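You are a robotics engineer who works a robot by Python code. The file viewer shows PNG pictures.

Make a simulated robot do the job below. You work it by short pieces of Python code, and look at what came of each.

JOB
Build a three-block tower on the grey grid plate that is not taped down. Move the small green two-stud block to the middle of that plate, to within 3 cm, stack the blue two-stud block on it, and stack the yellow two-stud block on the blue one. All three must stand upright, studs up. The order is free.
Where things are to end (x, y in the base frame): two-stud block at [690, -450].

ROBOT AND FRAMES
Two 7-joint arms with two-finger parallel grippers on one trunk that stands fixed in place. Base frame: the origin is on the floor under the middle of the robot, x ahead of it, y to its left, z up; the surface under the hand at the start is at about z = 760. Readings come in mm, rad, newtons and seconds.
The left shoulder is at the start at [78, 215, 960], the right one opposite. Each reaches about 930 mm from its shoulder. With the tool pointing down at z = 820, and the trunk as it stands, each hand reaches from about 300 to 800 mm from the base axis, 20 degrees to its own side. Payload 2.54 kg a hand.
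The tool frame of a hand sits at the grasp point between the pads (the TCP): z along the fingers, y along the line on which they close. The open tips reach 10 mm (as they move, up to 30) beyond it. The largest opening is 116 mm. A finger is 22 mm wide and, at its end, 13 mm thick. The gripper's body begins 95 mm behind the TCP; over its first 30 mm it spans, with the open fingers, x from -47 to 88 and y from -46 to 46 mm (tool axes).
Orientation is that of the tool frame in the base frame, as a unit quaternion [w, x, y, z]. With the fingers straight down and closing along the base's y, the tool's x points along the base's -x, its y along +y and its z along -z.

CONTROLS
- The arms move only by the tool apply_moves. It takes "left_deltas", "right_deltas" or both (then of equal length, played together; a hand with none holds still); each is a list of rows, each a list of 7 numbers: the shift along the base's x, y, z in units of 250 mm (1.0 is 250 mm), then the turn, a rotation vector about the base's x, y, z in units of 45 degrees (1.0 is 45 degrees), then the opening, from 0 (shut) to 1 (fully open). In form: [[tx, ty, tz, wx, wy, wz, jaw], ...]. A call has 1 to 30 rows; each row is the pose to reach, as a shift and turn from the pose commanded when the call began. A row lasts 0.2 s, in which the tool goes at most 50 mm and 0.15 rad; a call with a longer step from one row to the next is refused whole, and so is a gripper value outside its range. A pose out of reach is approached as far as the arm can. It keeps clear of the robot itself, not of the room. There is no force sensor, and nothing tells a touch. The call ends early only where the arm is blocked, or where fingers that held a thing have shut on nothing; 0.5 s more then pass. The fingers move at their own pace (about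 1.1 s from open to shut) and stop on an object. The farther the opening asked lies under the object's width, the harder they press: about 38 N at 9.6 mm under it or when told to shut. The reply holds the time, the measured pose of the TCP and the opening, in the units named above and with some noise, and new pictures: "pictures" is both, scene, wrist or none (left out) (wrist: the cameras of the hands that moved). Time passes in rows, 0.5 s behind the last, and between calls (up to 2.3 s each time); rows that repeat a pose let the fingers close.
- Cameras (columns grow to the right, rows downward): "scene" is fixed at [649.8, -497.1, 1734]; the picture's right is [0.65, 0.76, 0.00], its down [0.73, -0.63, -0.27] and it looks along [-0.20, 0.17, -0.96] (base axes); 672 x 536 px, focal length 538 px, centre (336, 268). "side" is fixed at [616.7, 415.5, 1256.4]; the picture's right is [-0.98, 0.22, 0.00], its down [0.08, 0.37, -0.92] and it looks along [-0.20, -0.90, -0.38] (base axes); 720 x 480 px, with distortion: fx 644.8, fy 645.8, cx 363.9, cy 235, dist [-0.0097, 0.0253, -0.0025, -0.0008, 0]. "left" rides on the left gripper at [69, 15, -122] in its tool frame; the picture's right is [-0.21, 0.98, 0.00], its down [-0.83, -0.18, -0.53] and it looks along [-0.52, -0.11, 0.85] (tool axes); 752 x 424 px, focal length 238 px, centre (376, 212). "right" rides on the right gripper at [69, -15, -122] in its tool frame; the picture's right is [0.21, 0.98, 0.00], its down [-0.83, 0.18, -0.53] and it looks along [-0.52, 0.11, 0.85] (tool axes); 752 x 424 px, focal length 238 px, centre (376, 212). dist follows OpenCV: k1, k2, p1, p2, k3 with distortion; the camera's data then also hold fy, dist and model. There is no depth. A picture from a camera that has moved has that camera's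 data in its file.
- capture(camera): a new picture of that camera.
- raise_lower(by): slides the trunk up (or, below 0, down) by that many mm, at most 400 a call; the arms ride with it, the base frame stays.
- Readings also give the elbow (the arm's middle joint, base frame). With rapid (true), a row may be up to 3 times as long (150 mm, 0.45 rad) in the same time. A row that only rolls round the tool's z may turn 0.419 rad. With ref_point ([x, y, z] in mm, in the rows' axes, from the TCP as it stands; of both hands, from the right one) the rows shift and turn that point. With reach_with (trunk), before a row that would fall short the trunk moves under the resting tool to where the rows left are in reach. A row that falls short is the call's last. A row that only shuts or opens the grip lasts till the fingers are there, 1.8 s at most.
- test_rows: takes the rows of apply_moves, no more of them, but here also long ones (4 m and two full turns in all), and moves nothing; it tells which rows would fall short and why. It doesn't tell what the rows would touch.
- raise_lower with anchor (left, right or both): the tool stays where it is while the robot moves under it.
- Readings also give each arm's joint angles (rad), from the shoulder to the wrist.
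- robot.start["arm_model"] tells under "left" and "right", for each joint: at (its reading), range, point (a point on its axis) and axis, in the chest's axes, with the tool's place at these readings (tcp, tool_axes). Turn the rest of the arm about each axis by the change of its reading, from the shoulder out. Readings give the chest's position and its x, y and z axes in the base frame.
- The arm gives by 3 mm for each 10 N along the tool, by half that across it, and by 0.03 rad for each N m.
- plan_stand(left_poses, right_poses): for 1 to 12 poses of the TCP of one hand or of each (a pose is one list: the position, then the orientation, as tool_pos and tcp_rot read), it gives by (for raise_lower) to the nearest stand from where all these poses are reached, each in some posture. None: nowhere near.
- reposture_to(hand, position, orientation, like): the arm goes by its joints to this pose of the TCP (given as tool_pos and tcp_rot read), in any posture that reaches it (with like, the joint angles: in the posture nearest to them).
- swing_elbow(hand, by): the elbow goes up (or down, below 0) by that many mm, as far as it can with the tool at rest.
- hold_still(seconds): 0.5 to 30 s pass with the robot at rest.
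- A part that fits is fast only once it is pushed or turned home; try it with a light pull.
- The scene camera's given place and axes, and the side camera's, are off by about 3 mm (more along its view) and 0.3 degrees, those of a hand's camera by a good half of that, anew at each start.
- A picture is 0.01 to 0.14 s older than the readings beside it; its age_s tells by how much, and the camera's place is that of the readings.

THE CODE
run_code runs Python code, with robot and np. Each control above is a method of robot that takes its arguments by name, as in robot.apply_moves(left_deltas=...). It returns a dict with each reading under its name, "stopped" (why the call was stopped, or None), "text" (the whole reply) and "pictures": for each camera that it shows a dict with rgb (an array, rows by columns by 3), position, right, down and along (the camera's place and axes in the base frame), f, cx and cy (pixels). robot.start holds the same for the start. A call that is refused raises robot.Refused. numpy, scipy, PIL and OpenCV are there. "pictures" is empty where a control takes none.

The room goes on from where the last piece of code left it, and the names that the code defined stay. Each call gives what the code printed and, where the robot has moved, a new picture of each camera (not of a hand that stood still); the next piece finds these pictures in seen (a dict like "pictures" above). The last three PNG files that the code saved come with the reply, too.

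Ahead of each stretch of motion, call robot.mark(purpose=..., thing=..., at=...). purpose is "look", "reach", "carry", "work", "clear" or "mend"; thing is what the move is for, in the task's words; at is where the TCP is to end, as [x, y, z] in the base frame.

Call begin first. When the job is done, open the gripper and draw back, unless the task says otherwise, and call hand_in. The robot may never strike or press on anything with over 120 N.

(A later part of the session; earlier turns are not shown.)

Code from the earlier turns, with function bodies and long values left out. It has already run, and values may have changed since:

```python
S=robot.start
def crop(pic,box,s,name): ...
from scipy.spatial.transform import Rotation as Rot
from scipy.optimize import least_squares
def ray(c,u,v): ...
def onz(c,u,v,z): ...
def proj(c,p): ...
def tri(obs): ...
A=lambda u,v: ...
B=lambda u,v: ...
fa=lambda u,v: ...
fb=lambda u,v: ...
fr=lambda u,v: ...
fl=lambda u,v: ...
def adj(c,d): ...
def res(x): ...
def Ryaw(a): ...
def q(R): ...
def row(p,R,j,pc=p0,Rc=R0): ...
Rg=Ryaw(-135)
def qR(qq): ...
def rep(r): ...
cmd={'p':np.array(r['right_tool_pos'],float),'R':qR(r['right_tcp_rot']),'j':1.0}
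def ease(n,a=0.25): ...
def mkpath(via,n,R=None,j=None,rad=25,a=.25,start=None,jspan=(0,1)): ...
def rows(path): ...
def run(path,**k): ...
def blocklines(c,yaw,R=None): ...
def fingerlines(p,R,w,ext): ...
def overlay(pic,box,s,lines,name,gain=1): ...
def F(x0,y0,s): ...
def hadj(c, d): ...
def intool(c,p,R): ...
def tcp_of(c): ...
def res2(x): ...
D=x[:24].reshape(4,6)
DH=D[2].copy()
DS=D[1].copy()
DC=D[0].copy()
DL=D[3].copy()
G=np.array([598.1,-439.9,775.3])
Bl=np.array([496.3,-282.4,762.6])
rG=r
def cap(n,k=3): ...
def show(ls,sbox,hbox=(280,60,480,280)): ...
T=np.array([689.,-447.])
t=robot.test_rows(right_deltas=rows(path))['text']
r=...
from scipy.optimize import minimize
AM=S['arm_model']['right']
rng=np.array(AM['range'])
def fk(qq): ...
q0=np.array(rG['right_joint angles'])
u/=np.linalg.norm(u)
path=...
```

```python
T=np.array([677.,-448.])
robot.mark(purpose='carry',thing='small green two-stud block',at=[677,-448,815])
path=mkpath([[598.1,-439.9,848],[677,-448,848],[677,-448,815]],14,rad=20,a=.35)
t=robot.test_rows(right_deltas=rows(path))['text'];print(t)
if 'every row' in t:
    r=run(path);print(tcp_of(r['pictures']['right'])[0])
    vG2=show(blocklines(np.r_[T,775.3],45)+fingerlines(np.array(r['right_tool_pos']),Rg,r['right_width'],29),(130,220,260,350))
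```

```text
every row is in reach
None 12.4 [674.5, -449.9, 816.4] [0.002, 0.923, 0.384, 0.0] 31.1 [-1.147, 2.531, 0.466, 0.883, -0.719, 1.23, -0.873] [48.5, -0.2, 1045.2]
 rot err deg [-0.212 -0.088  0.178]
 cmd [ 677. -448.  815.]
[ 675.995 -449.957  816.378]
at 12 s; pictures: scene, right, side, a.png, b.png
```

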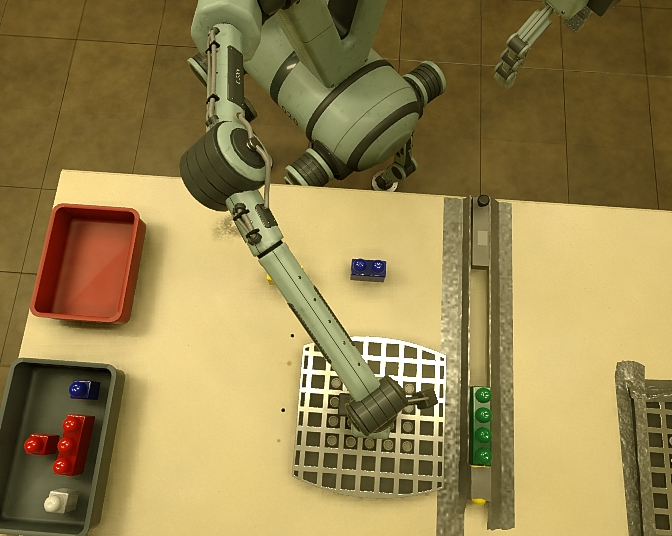

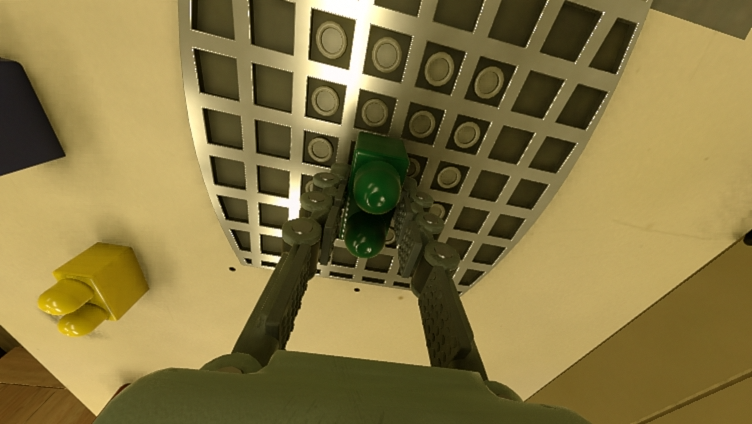

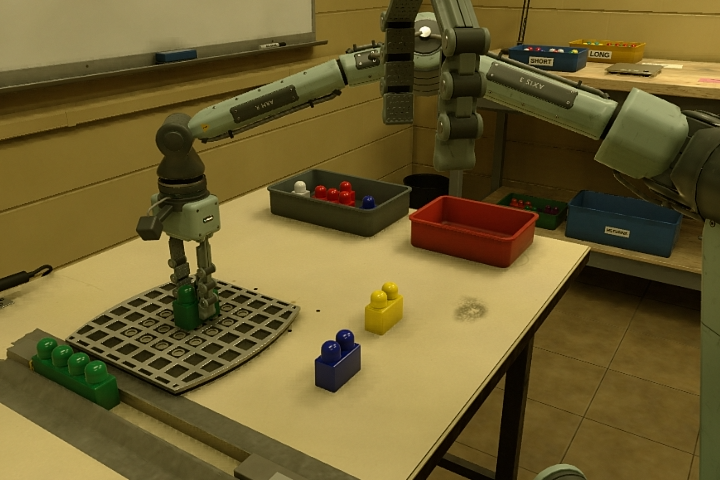

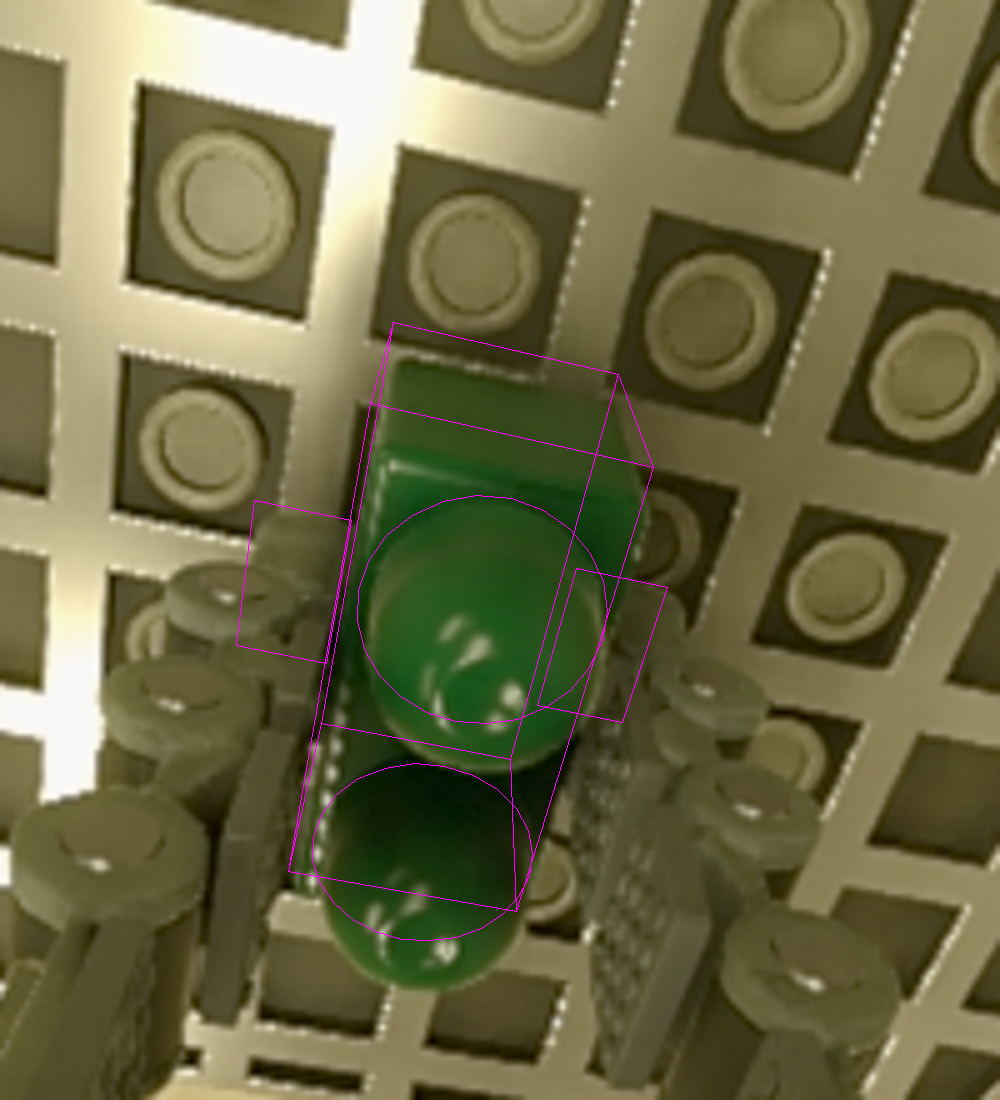

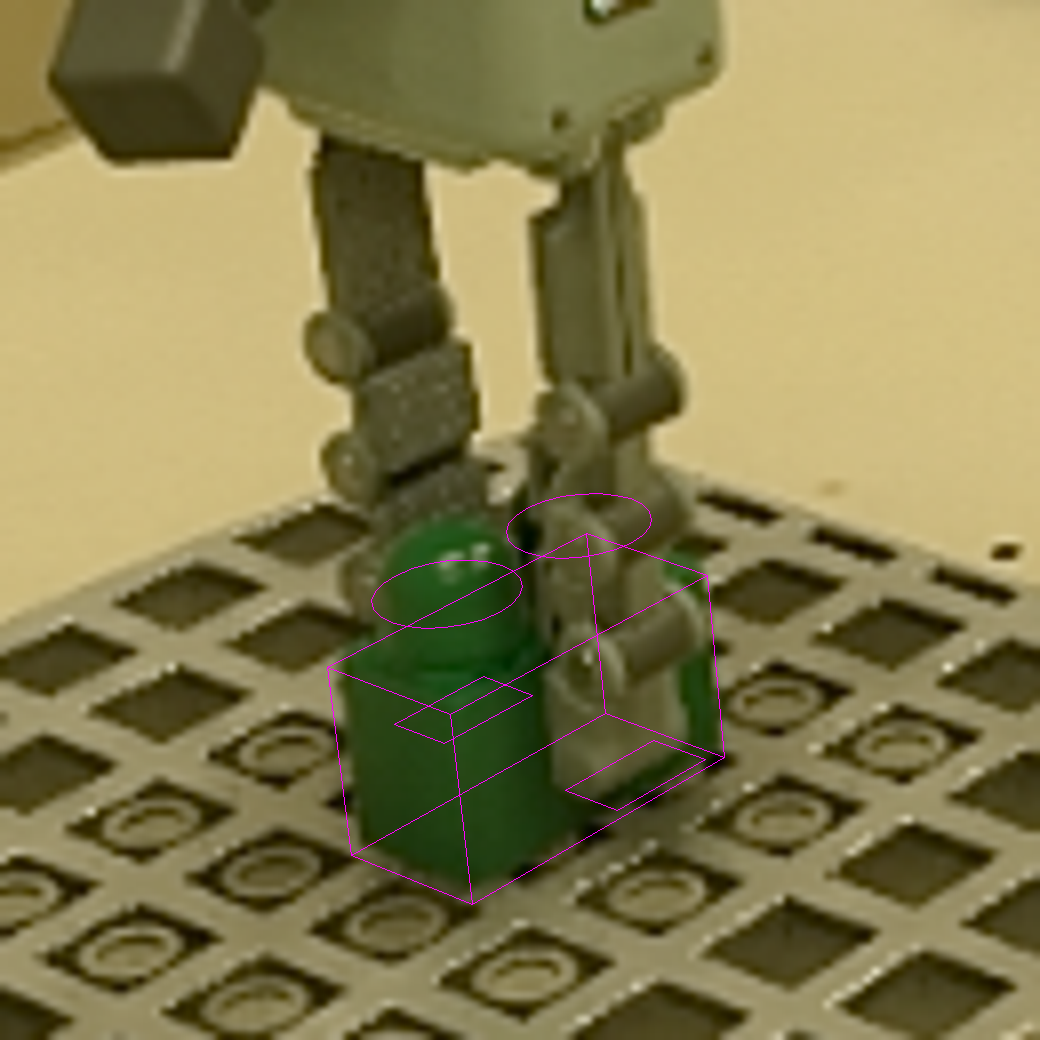

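```python
def est(r):
    a=np.array(r['right_tool_pos']);b=tcp_of(r['pictures']['right'])[0];c=fk(r['right_joint angles'])[0]+r['chest position'];print(' read',a,'cam',b,'fk',c);return (a+b)/2
est(r)
r=run(mkpath([[677,-448,812]],1,a=.5));rG3=r;pG=est(r)
robot.mark(purpose='clear',thing='small green two-stud block',at=[677,-448,885])
st=dict(cmd,j=.55)
r=run([st]+mkpath([[677,-448,885]],5,a=.35,start=st));est(r)
vG4=show(blocklines(np.r_[pG[:2],775.3],45),(130,220,260,350),(300,80,460,240))
```

```text
read [ 674.5 -449.9  816.4] cam [ 675.995 -449.957  816.378] fk [ 675.381 -449.251  814.836]
None 13.1 [675.7, -449.0, 813.7] [0.003, 0.923, 0.384, 0.0] 31.1 [-1.152, 2.532, 0.466, 0.88, -0.719, 1.227, -0.873] [48.4, 0.0, 1045.3]
 rot err deg [-0.318 -0.132  0.178]
 cmd [ 677. -448.  812.]
 read [ 675.7 -449.   813.7] cam [ 676.641 -448.846  814.756] fk [ 675.698 -449.545  812.792]
None 15.4 [674.6, -451.1, 885.9] [0.002, 0.923, 0.384, 0.001] 64.1 [-1.045, 2.546, 0.459, 0.848, -0.71, 1.354, -0.887] [48.5, -0.1, 1045.2]
 rot err deg [-0.168 -0.194  0.178]
 cmd [ 677. -448.  885.]
 read [ 674.6 -451.1  885.9] cam [ 676.069 -449.082  885.665] fk [ 675.327 -450.371  885.035]
at 15 s; pictures: scene, right, side, a.png, b.png
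```

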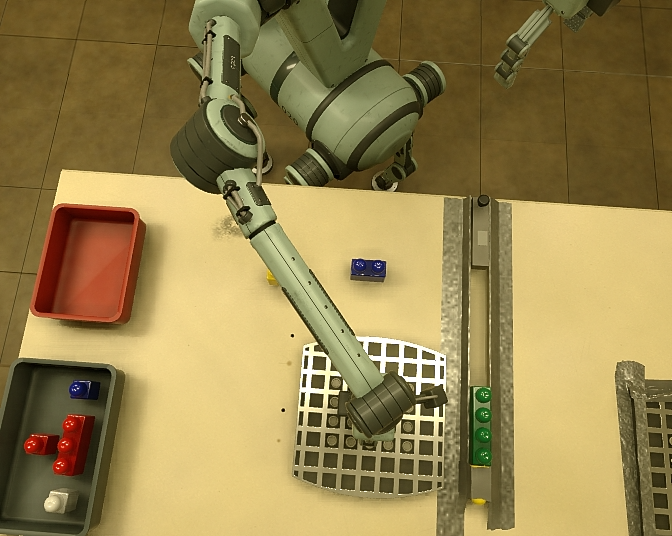

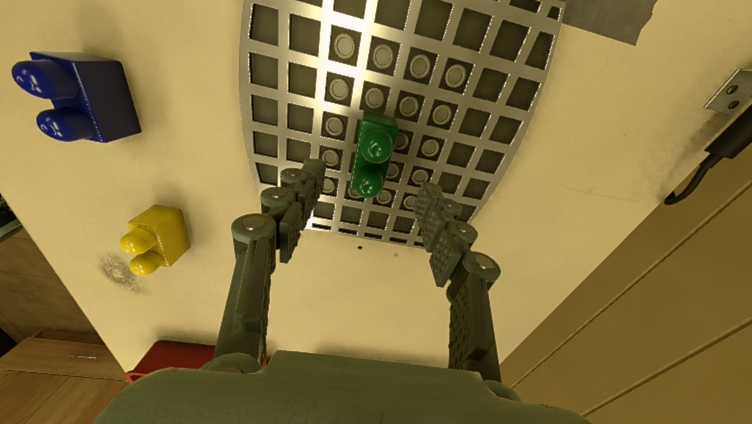

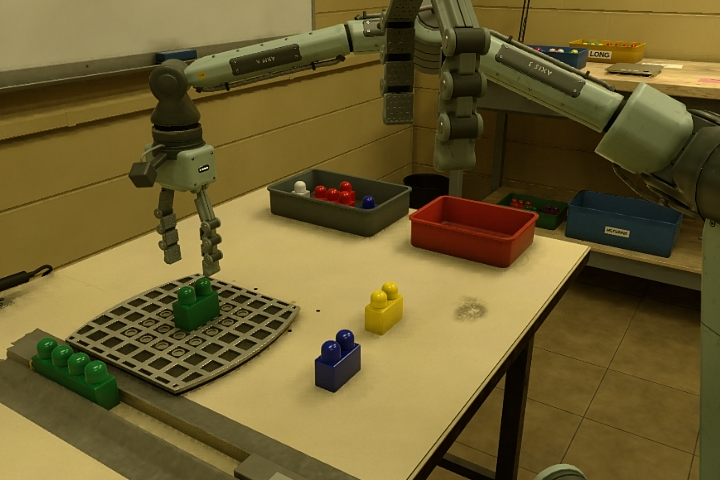

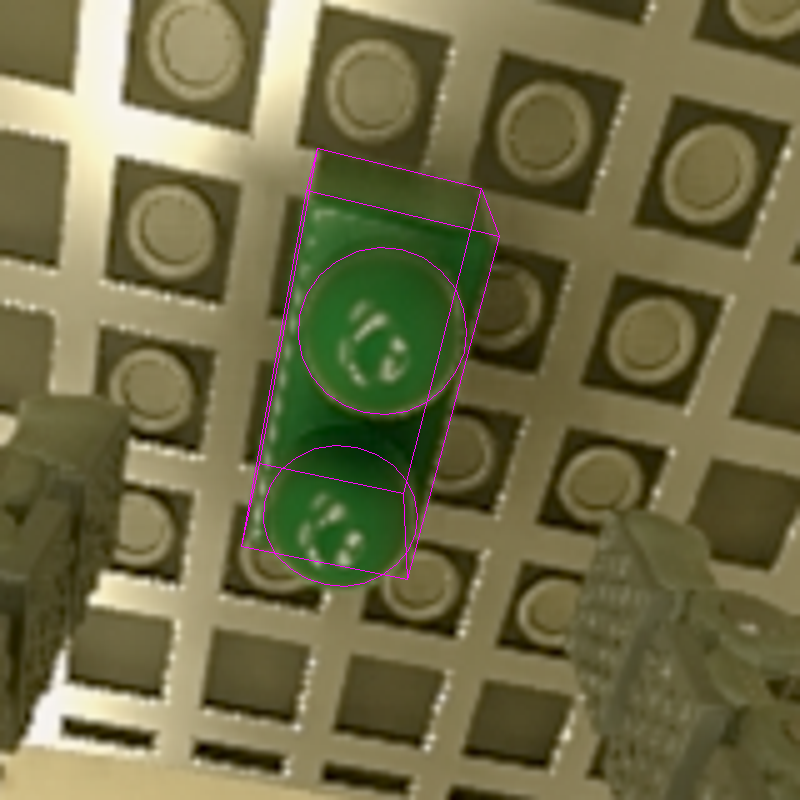

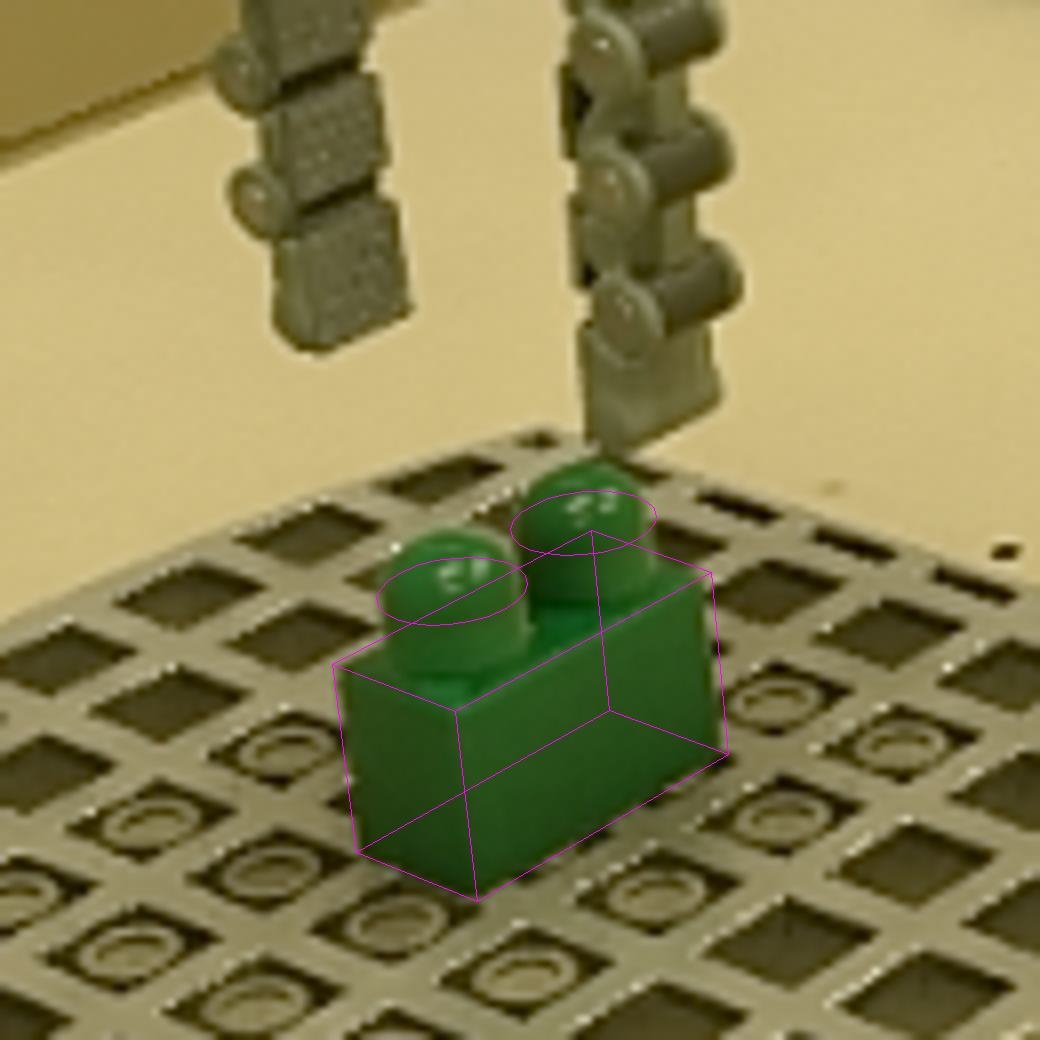

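```python
G=np.array([676.,-449.2,775.3])
robot.mark(purpose='reach',thing='blue two-stud block',at=[496.3,-282.4,802])
path=mkpath([[496.5,-282,880],[496.5,-282,802]],14,rad=30,a=.35)
t=robot.test_rows(right_deltas=rows(path))['text'];print(t)
if 'every row' in t:
    r=run(path);est(r)
    vB0=show(blocklines(Bl,45.5),(280,280,410,410))
```

```text
every row is in reach
None 18.5 [494.6, -283.5, 802.4] [0.001, 0.924, 0.382, 0.0] 65.9 [-0.757, 2.346, 0.461, 1.943, -1.164, 0.997, -0.072] [48.7, -0.2, 1044.7]
 rot err deg [-0.106 -0.044 -0.078]
 cmd [ 496.5 -282.   802. ]
 read [ 494.6 -283.5  802.4] cam [ 495.918 -283.279  802.426] fk [ 495.821 -283.335  802.266]
at 19 s; pictures: scene, right, side, a.png, b.png
```

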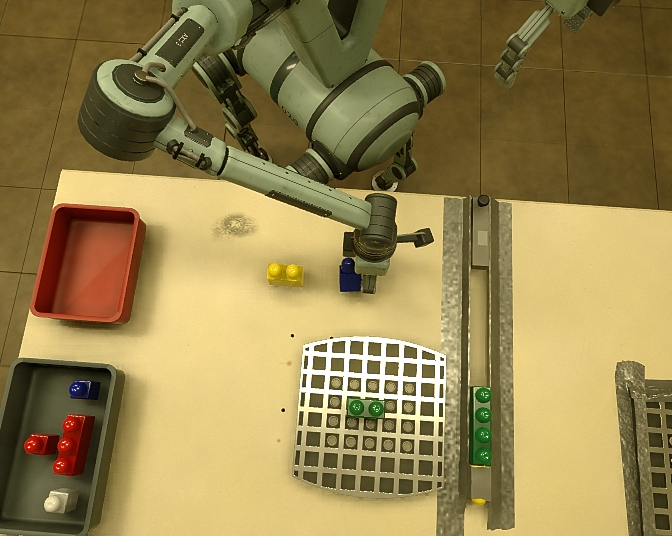

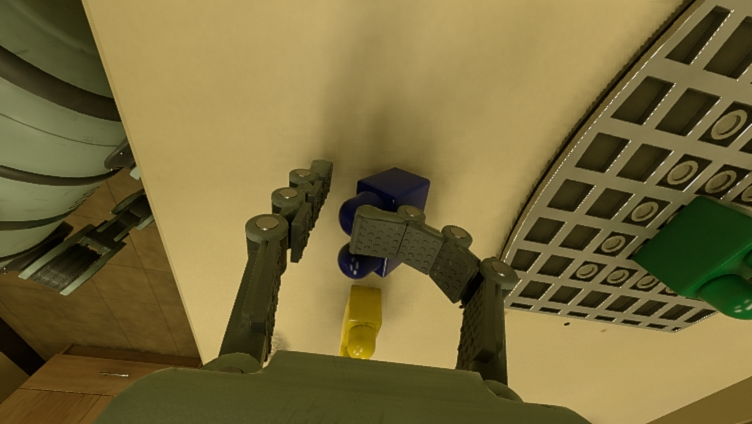

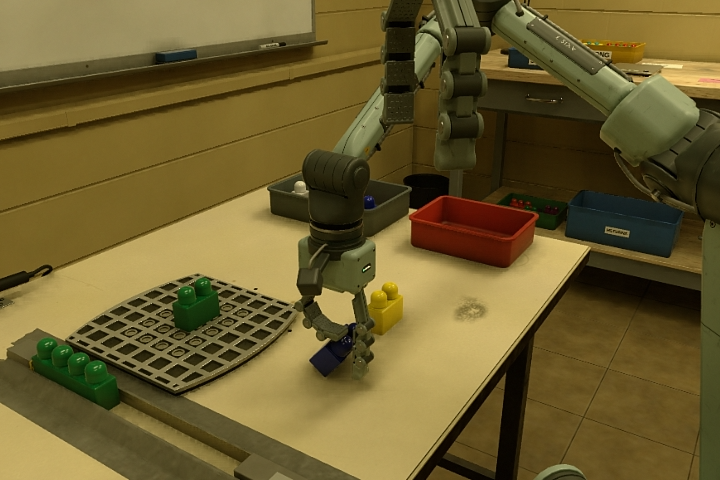

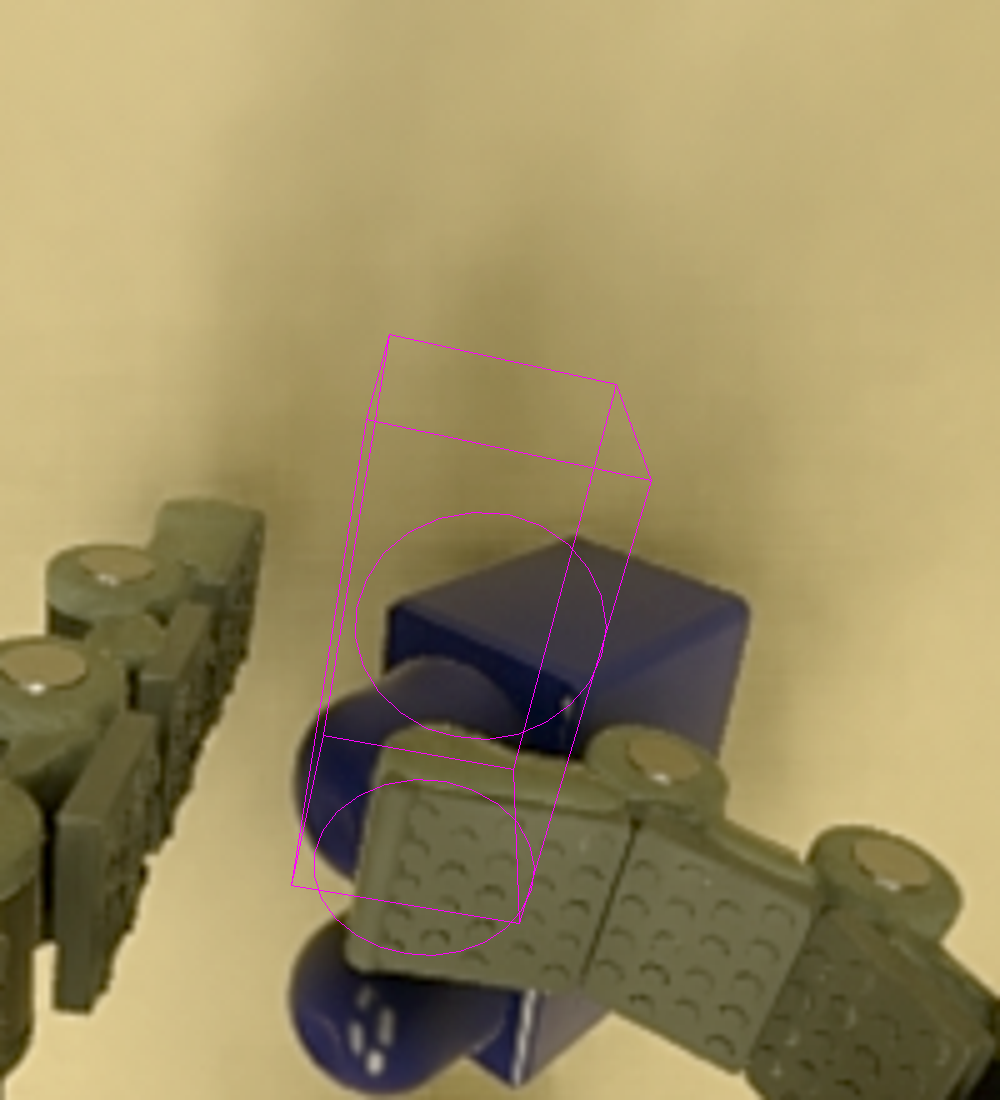

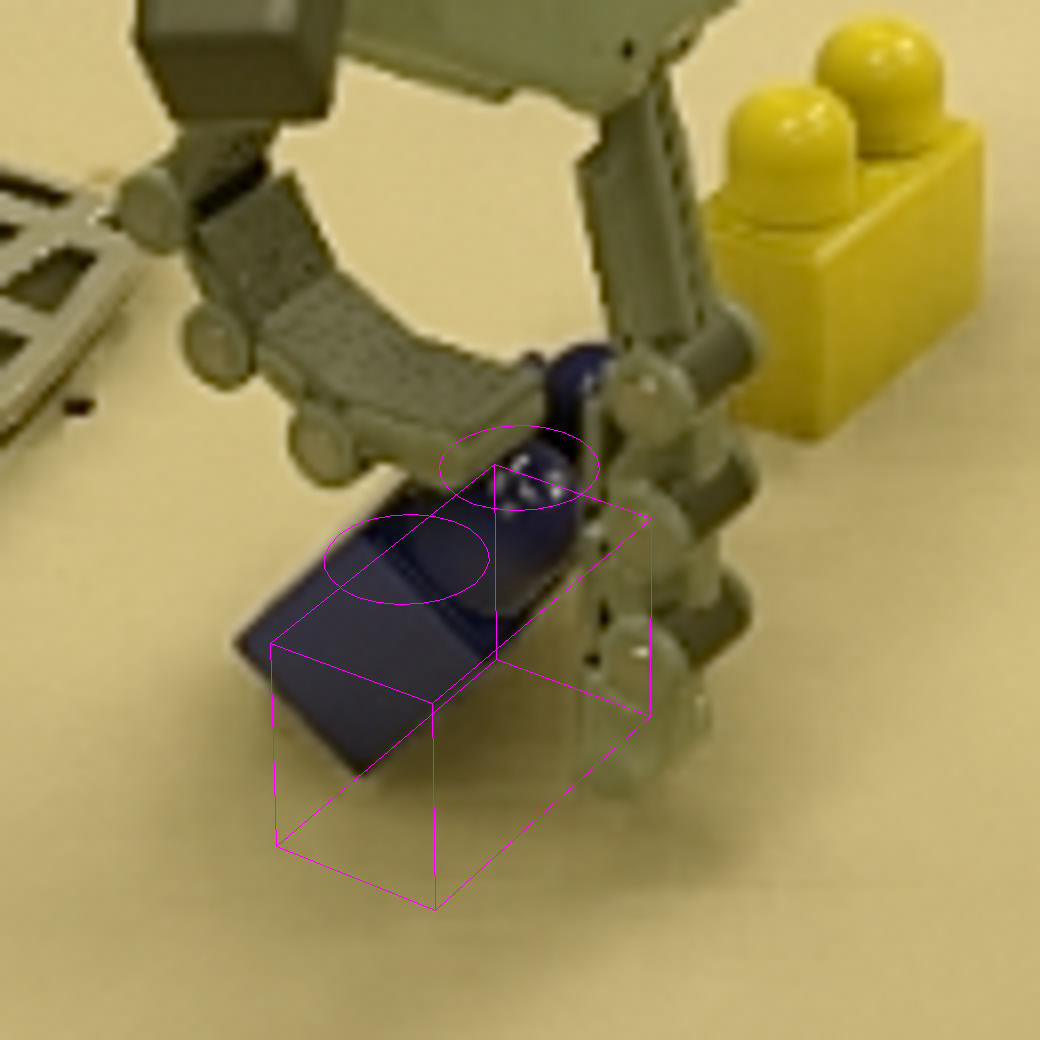

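```python
print(r['text'])
rB0=r
fh=F(280,60,5);fsd=F(280,280,8)
ch=hadj(vB0['right'],DH);csd=adj(vB0['side'],DS)
l,w,h=31,15.3,38.3
# block frame: x long (45deg), y = +135deg (robot side), z up
oh=[((l,w,0),(577,535)),((l,-w,0),(752,600)),((l,w,h),(386,603)),((l,-w,h),(568,690)),((-l,-w,h),(518,1090))]
os_=[((l,w,0),(362,778)),((l,-w,0),(233,643)),((l,-w,h),(368,535)),((l,w,h),(492,657))]
def rb(x):
    R=Rot.from_euler('ZYX',x[3:],degrees=True)
    return np.concatenate([proj(ch,R.apply(p)+x[:3])[0]-fh(*o) for p,o in oh]+[proj(csd,R.apply(p)+x[:3])[0]-fsd(*o) for p,o in os_])
o=least_squares(rb,np.r_[Bl,45,0,-30]);print(o.x,o.fun)
Rb=Rot.from_euler('ZYX',o.x[3:],degrees=True);pt=np.array([495.6,-283.3,802.4])
for n,p in [('pivot near',(l,w,0)),('pivot far',(-l,w,0)),('bot other',(l,-w,0)),('top plate side',(l,-w,h)),('top robot side',(l,w,h)),('stud near',(16,0,51)),('stud far',(-16,0,51)),('com',(0,0,27))]:
    pw=Rb.apply(p)+o.x[:3];print(n,pw,Rg.inv().apply(pw-pt))
ls=blocklines(o.x[:3],0,Rb)
vl=cap('left');vs=cap('scene')
overlay(hadj(vl,DL),(150,90,300,220),8,ls,'a.png',1.5)
overlay(adj(vs,DC),(310,220,410,320),10,ls,'b.png',1.5)
overlay(ch,(230,130,530,370),4,ls,'c.png',1.5)
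```

```text
time: 18.5
left_tool_pos: [482.5, -8.3, 1150.4]
left_tcp_rot: [0.001, -0.001, 1.0, 0.0]
left_width: 115.8
left_joint angles: [2.346, 0.239, -1.684, 1.304, 2.286, -1.833, 1.121]
left_elbow: [325.5, 278.9, 1283.5]
right_tool_pos: [494.6, -283.5, 802.4]
right_tcp_rot: [0.001, 0.924, 0.382, 0.0]
right_width: 65.9
right_joint angles: [-0.757, 2.346, 0.461, 1.943, -1.164, 0.997, -0.072]
right_elbow: [263.2, -461.5, 1213.7]
right joints allow a turn about the tool's z of: [3.142, -2.967]
trunk travel left (down, up): [-282.0, 7.0]
chest position: [48.7, -0.2, 1044.7]
chest axes: [[1.0, 0.0, -0.0002], [0.0, 1.0, 0.0001], [0.0002, -0.0001, 1.0]]
[ 504.383 -317.543  773.255   53.236    0.823  -42.743] [-0.657 -0.248  0.807  0.622 -1.248 -0.445  0.843  0.435  0.455  0.517
 -0.57   0.401 -0.095 -0.132  0.167 -0.378  0.723  2.223]
pivot near [ 513.845 -286.105  762.427] [10.917 14.885 39.973]
pivot far [ 476.74  -335.769  763.317] [-50.437  23.765  39.083]
bot other [ 532.026 -299.317  783.193] [14.432 37.083 19.207]
top plate side [ 511.444 -283.435  811.318] [11.108 11.299 -8.918]
top robot side [ 493.262 -270.223  790.552] [  7.593 -10.9    11.848]
stud near [ 486.551 -283.578  810.476] [-6.595 -6.202 -8.076]
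stud far [ 467.4   -309.211  810.936] [-38.262  -1.618  -8.536]
com [ 489.873 -306.347  793.082] [-20.346  12.247   9.318]
at 19 s; pictures: a.png, b.png, c.png
```

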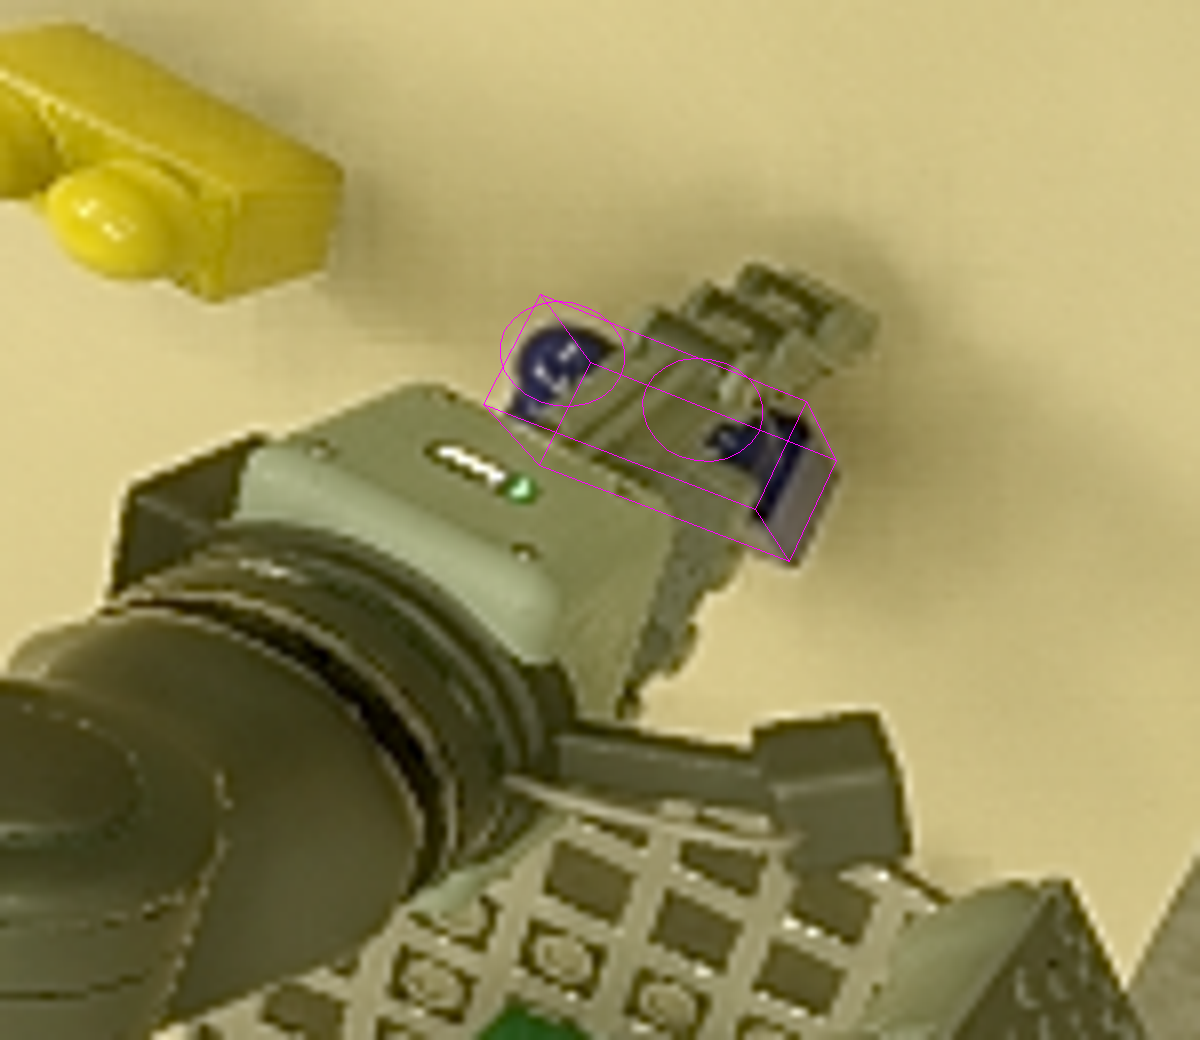

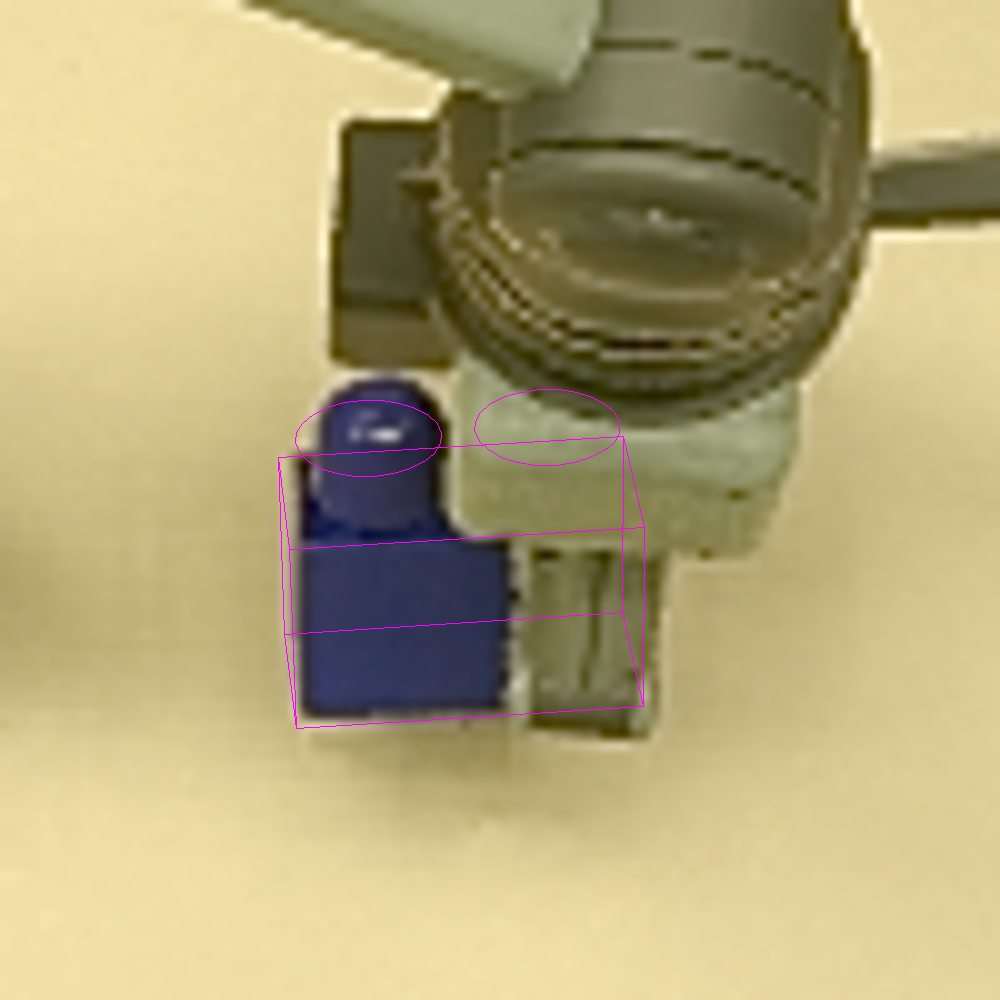

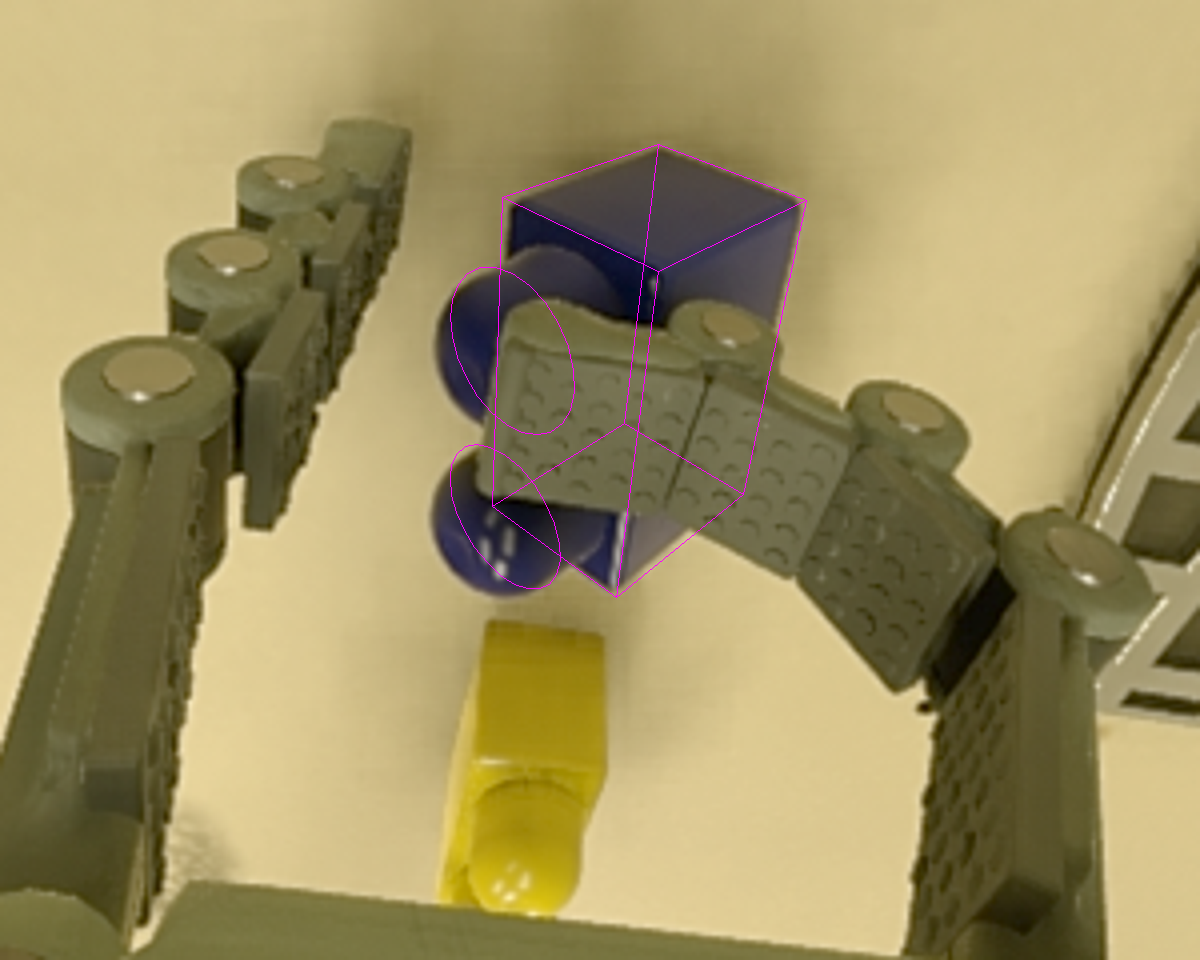

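```python
ey=Rg.apply([0,1,0]);ex=Rg.apply([1,0,0])
tg=cmd['p']+ey*4+[0,0,32]
robot.mark(purpose='mend',thing='blue two-stud block',at=[float(v) for v in tg])
r=run(mkpath([tg],8,a=.25));est(r)
vB1=show([],(280,270,410,400),(270,100,500,320))
```

```text
None 20.4 [498.2, -285.5, 836.3] [0.001, 0.924, 0.382, 0.001] 65.1 [-0.693, 2.334, 0.476, 1.927, -1.112, 1.07, -0.108] [48.4, 0.0, 1044.9]
 rot err deg [-0.062 -0.15  -0.078]
 cmd [ 499.328 -284.828  834.   ]
 read [ 498.2 -285.5  836.3] cam [ 500.006 -286.277  835.707] fk [ 498.713 -286.075  834.794]
at 20 s; pictures: scene, right, side, a.png, b.png
```

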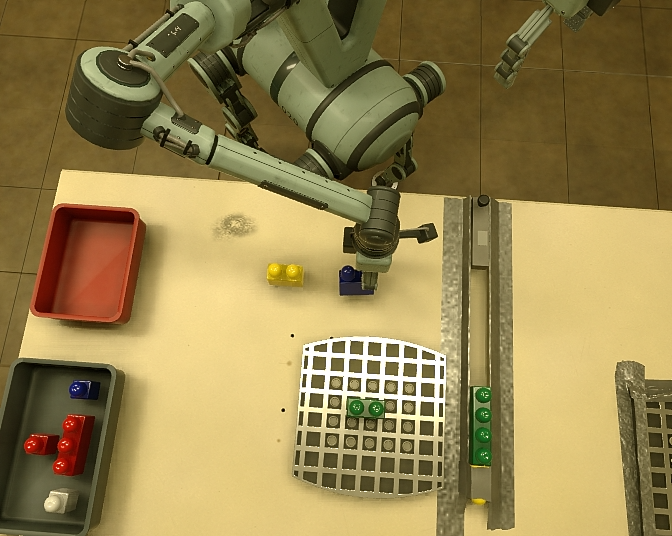

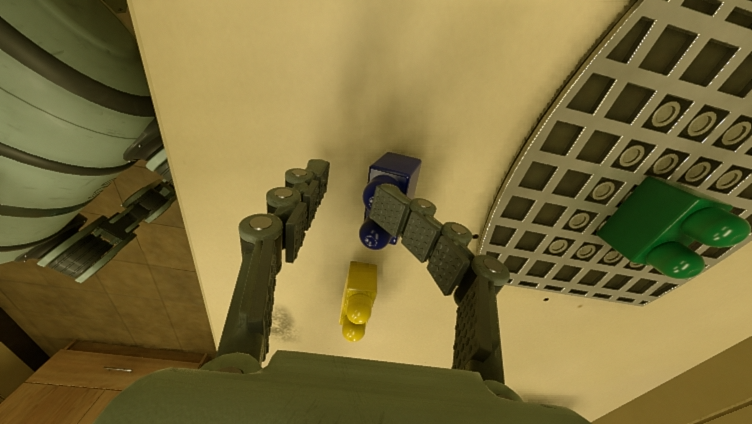

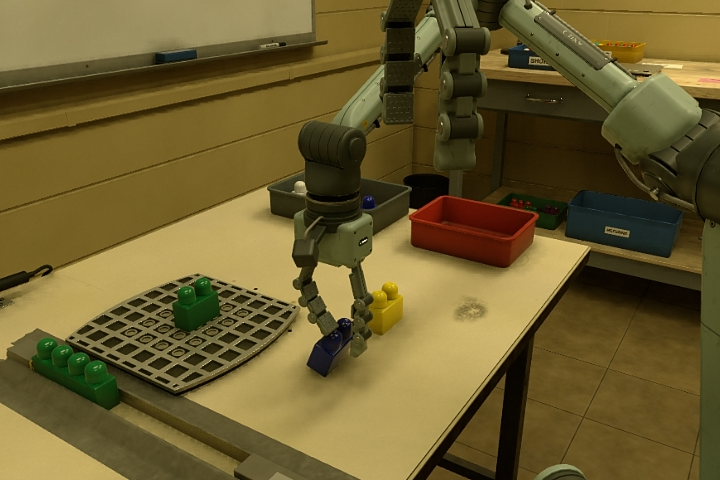

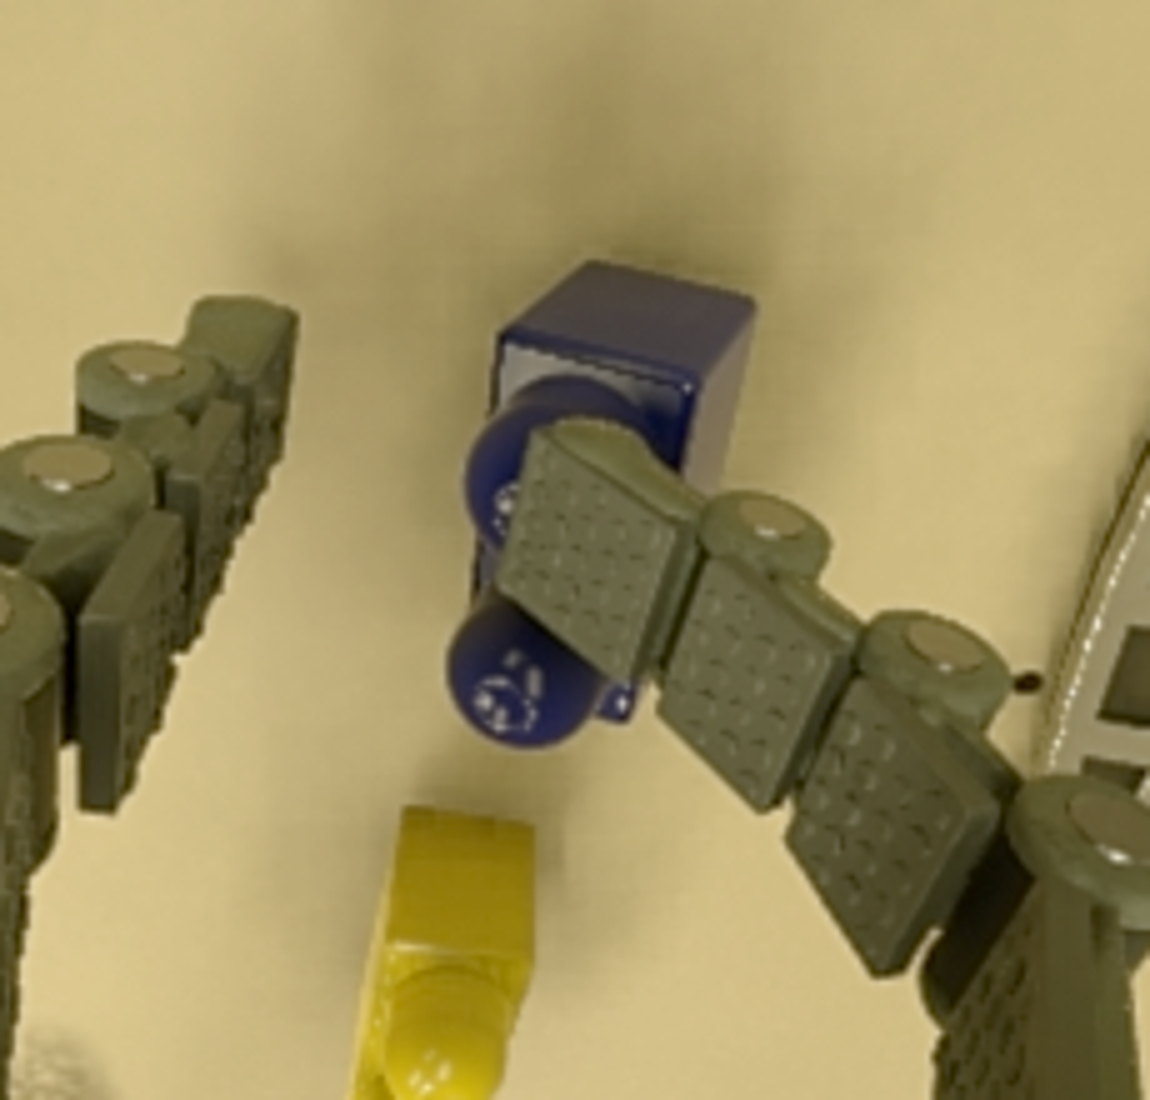

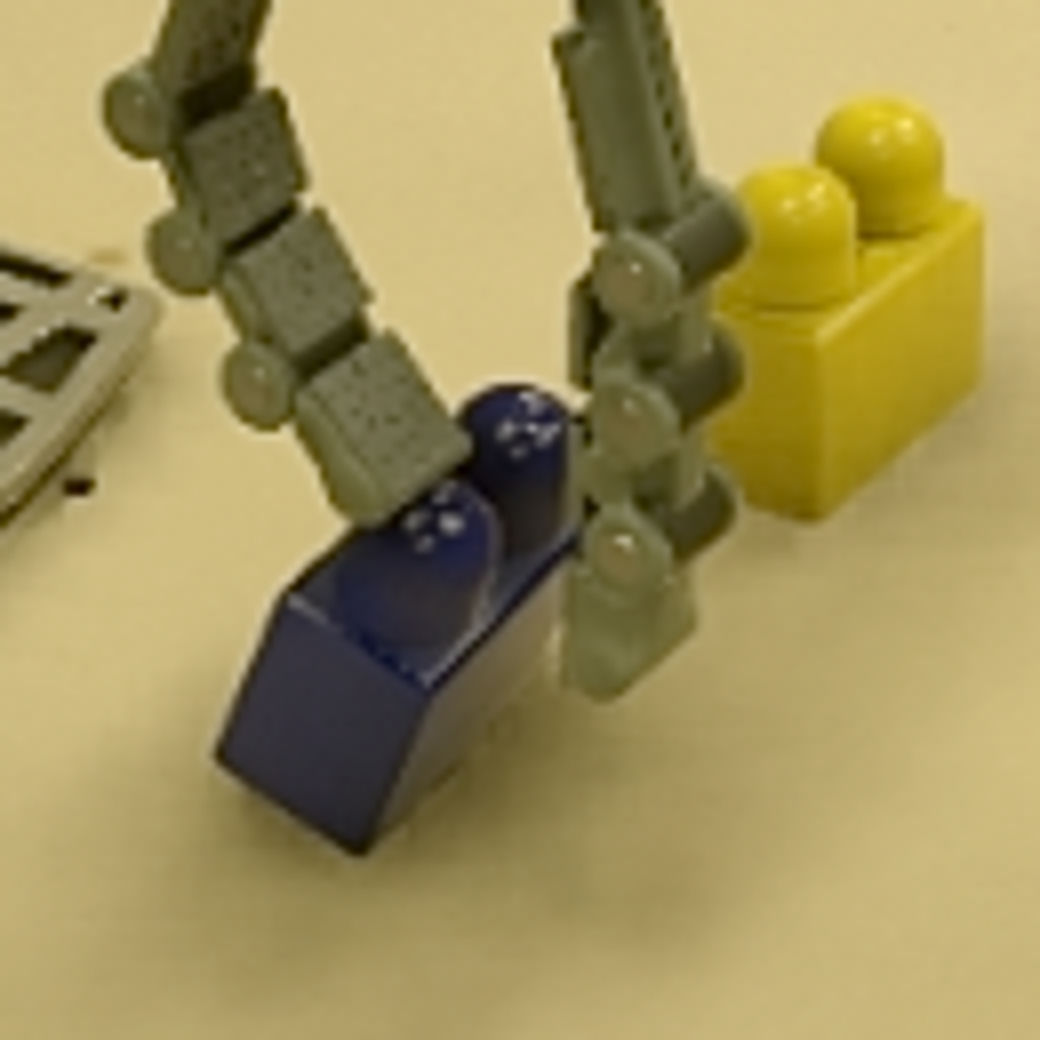

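```python
tg=cmd['p']-ey*4+[0,0,34]
robot.mark(purpose='mend',thing='blue two-stud block',at=[float(v) for v in tg])
r=run(mkpath([tg],12,a=.2));est(r)
vB2=show([],(280,270,410,400),(280,80,480,280))
```

```text
None 23.0 [495.1, -283.2, 868.2] [0.001, 0.924, 0.382, 0.001] 64.1 [-0.623, 2.33, 0.492, 1.929, -1.066, 1.14, -0.122] [48.5, -0.1, 1044.9]
 rot err deg [-0.062 -0.15  -0.078]
 cmd [ 496.5 -282.   868. ]
 read [ 495.1 -283.2  868.2] cam [ 495.728 -283.115  868.398] fk [ 495.406 -283.832  867.941]
at 23 s; pictures: scene, right, side, a.png, b.png
```

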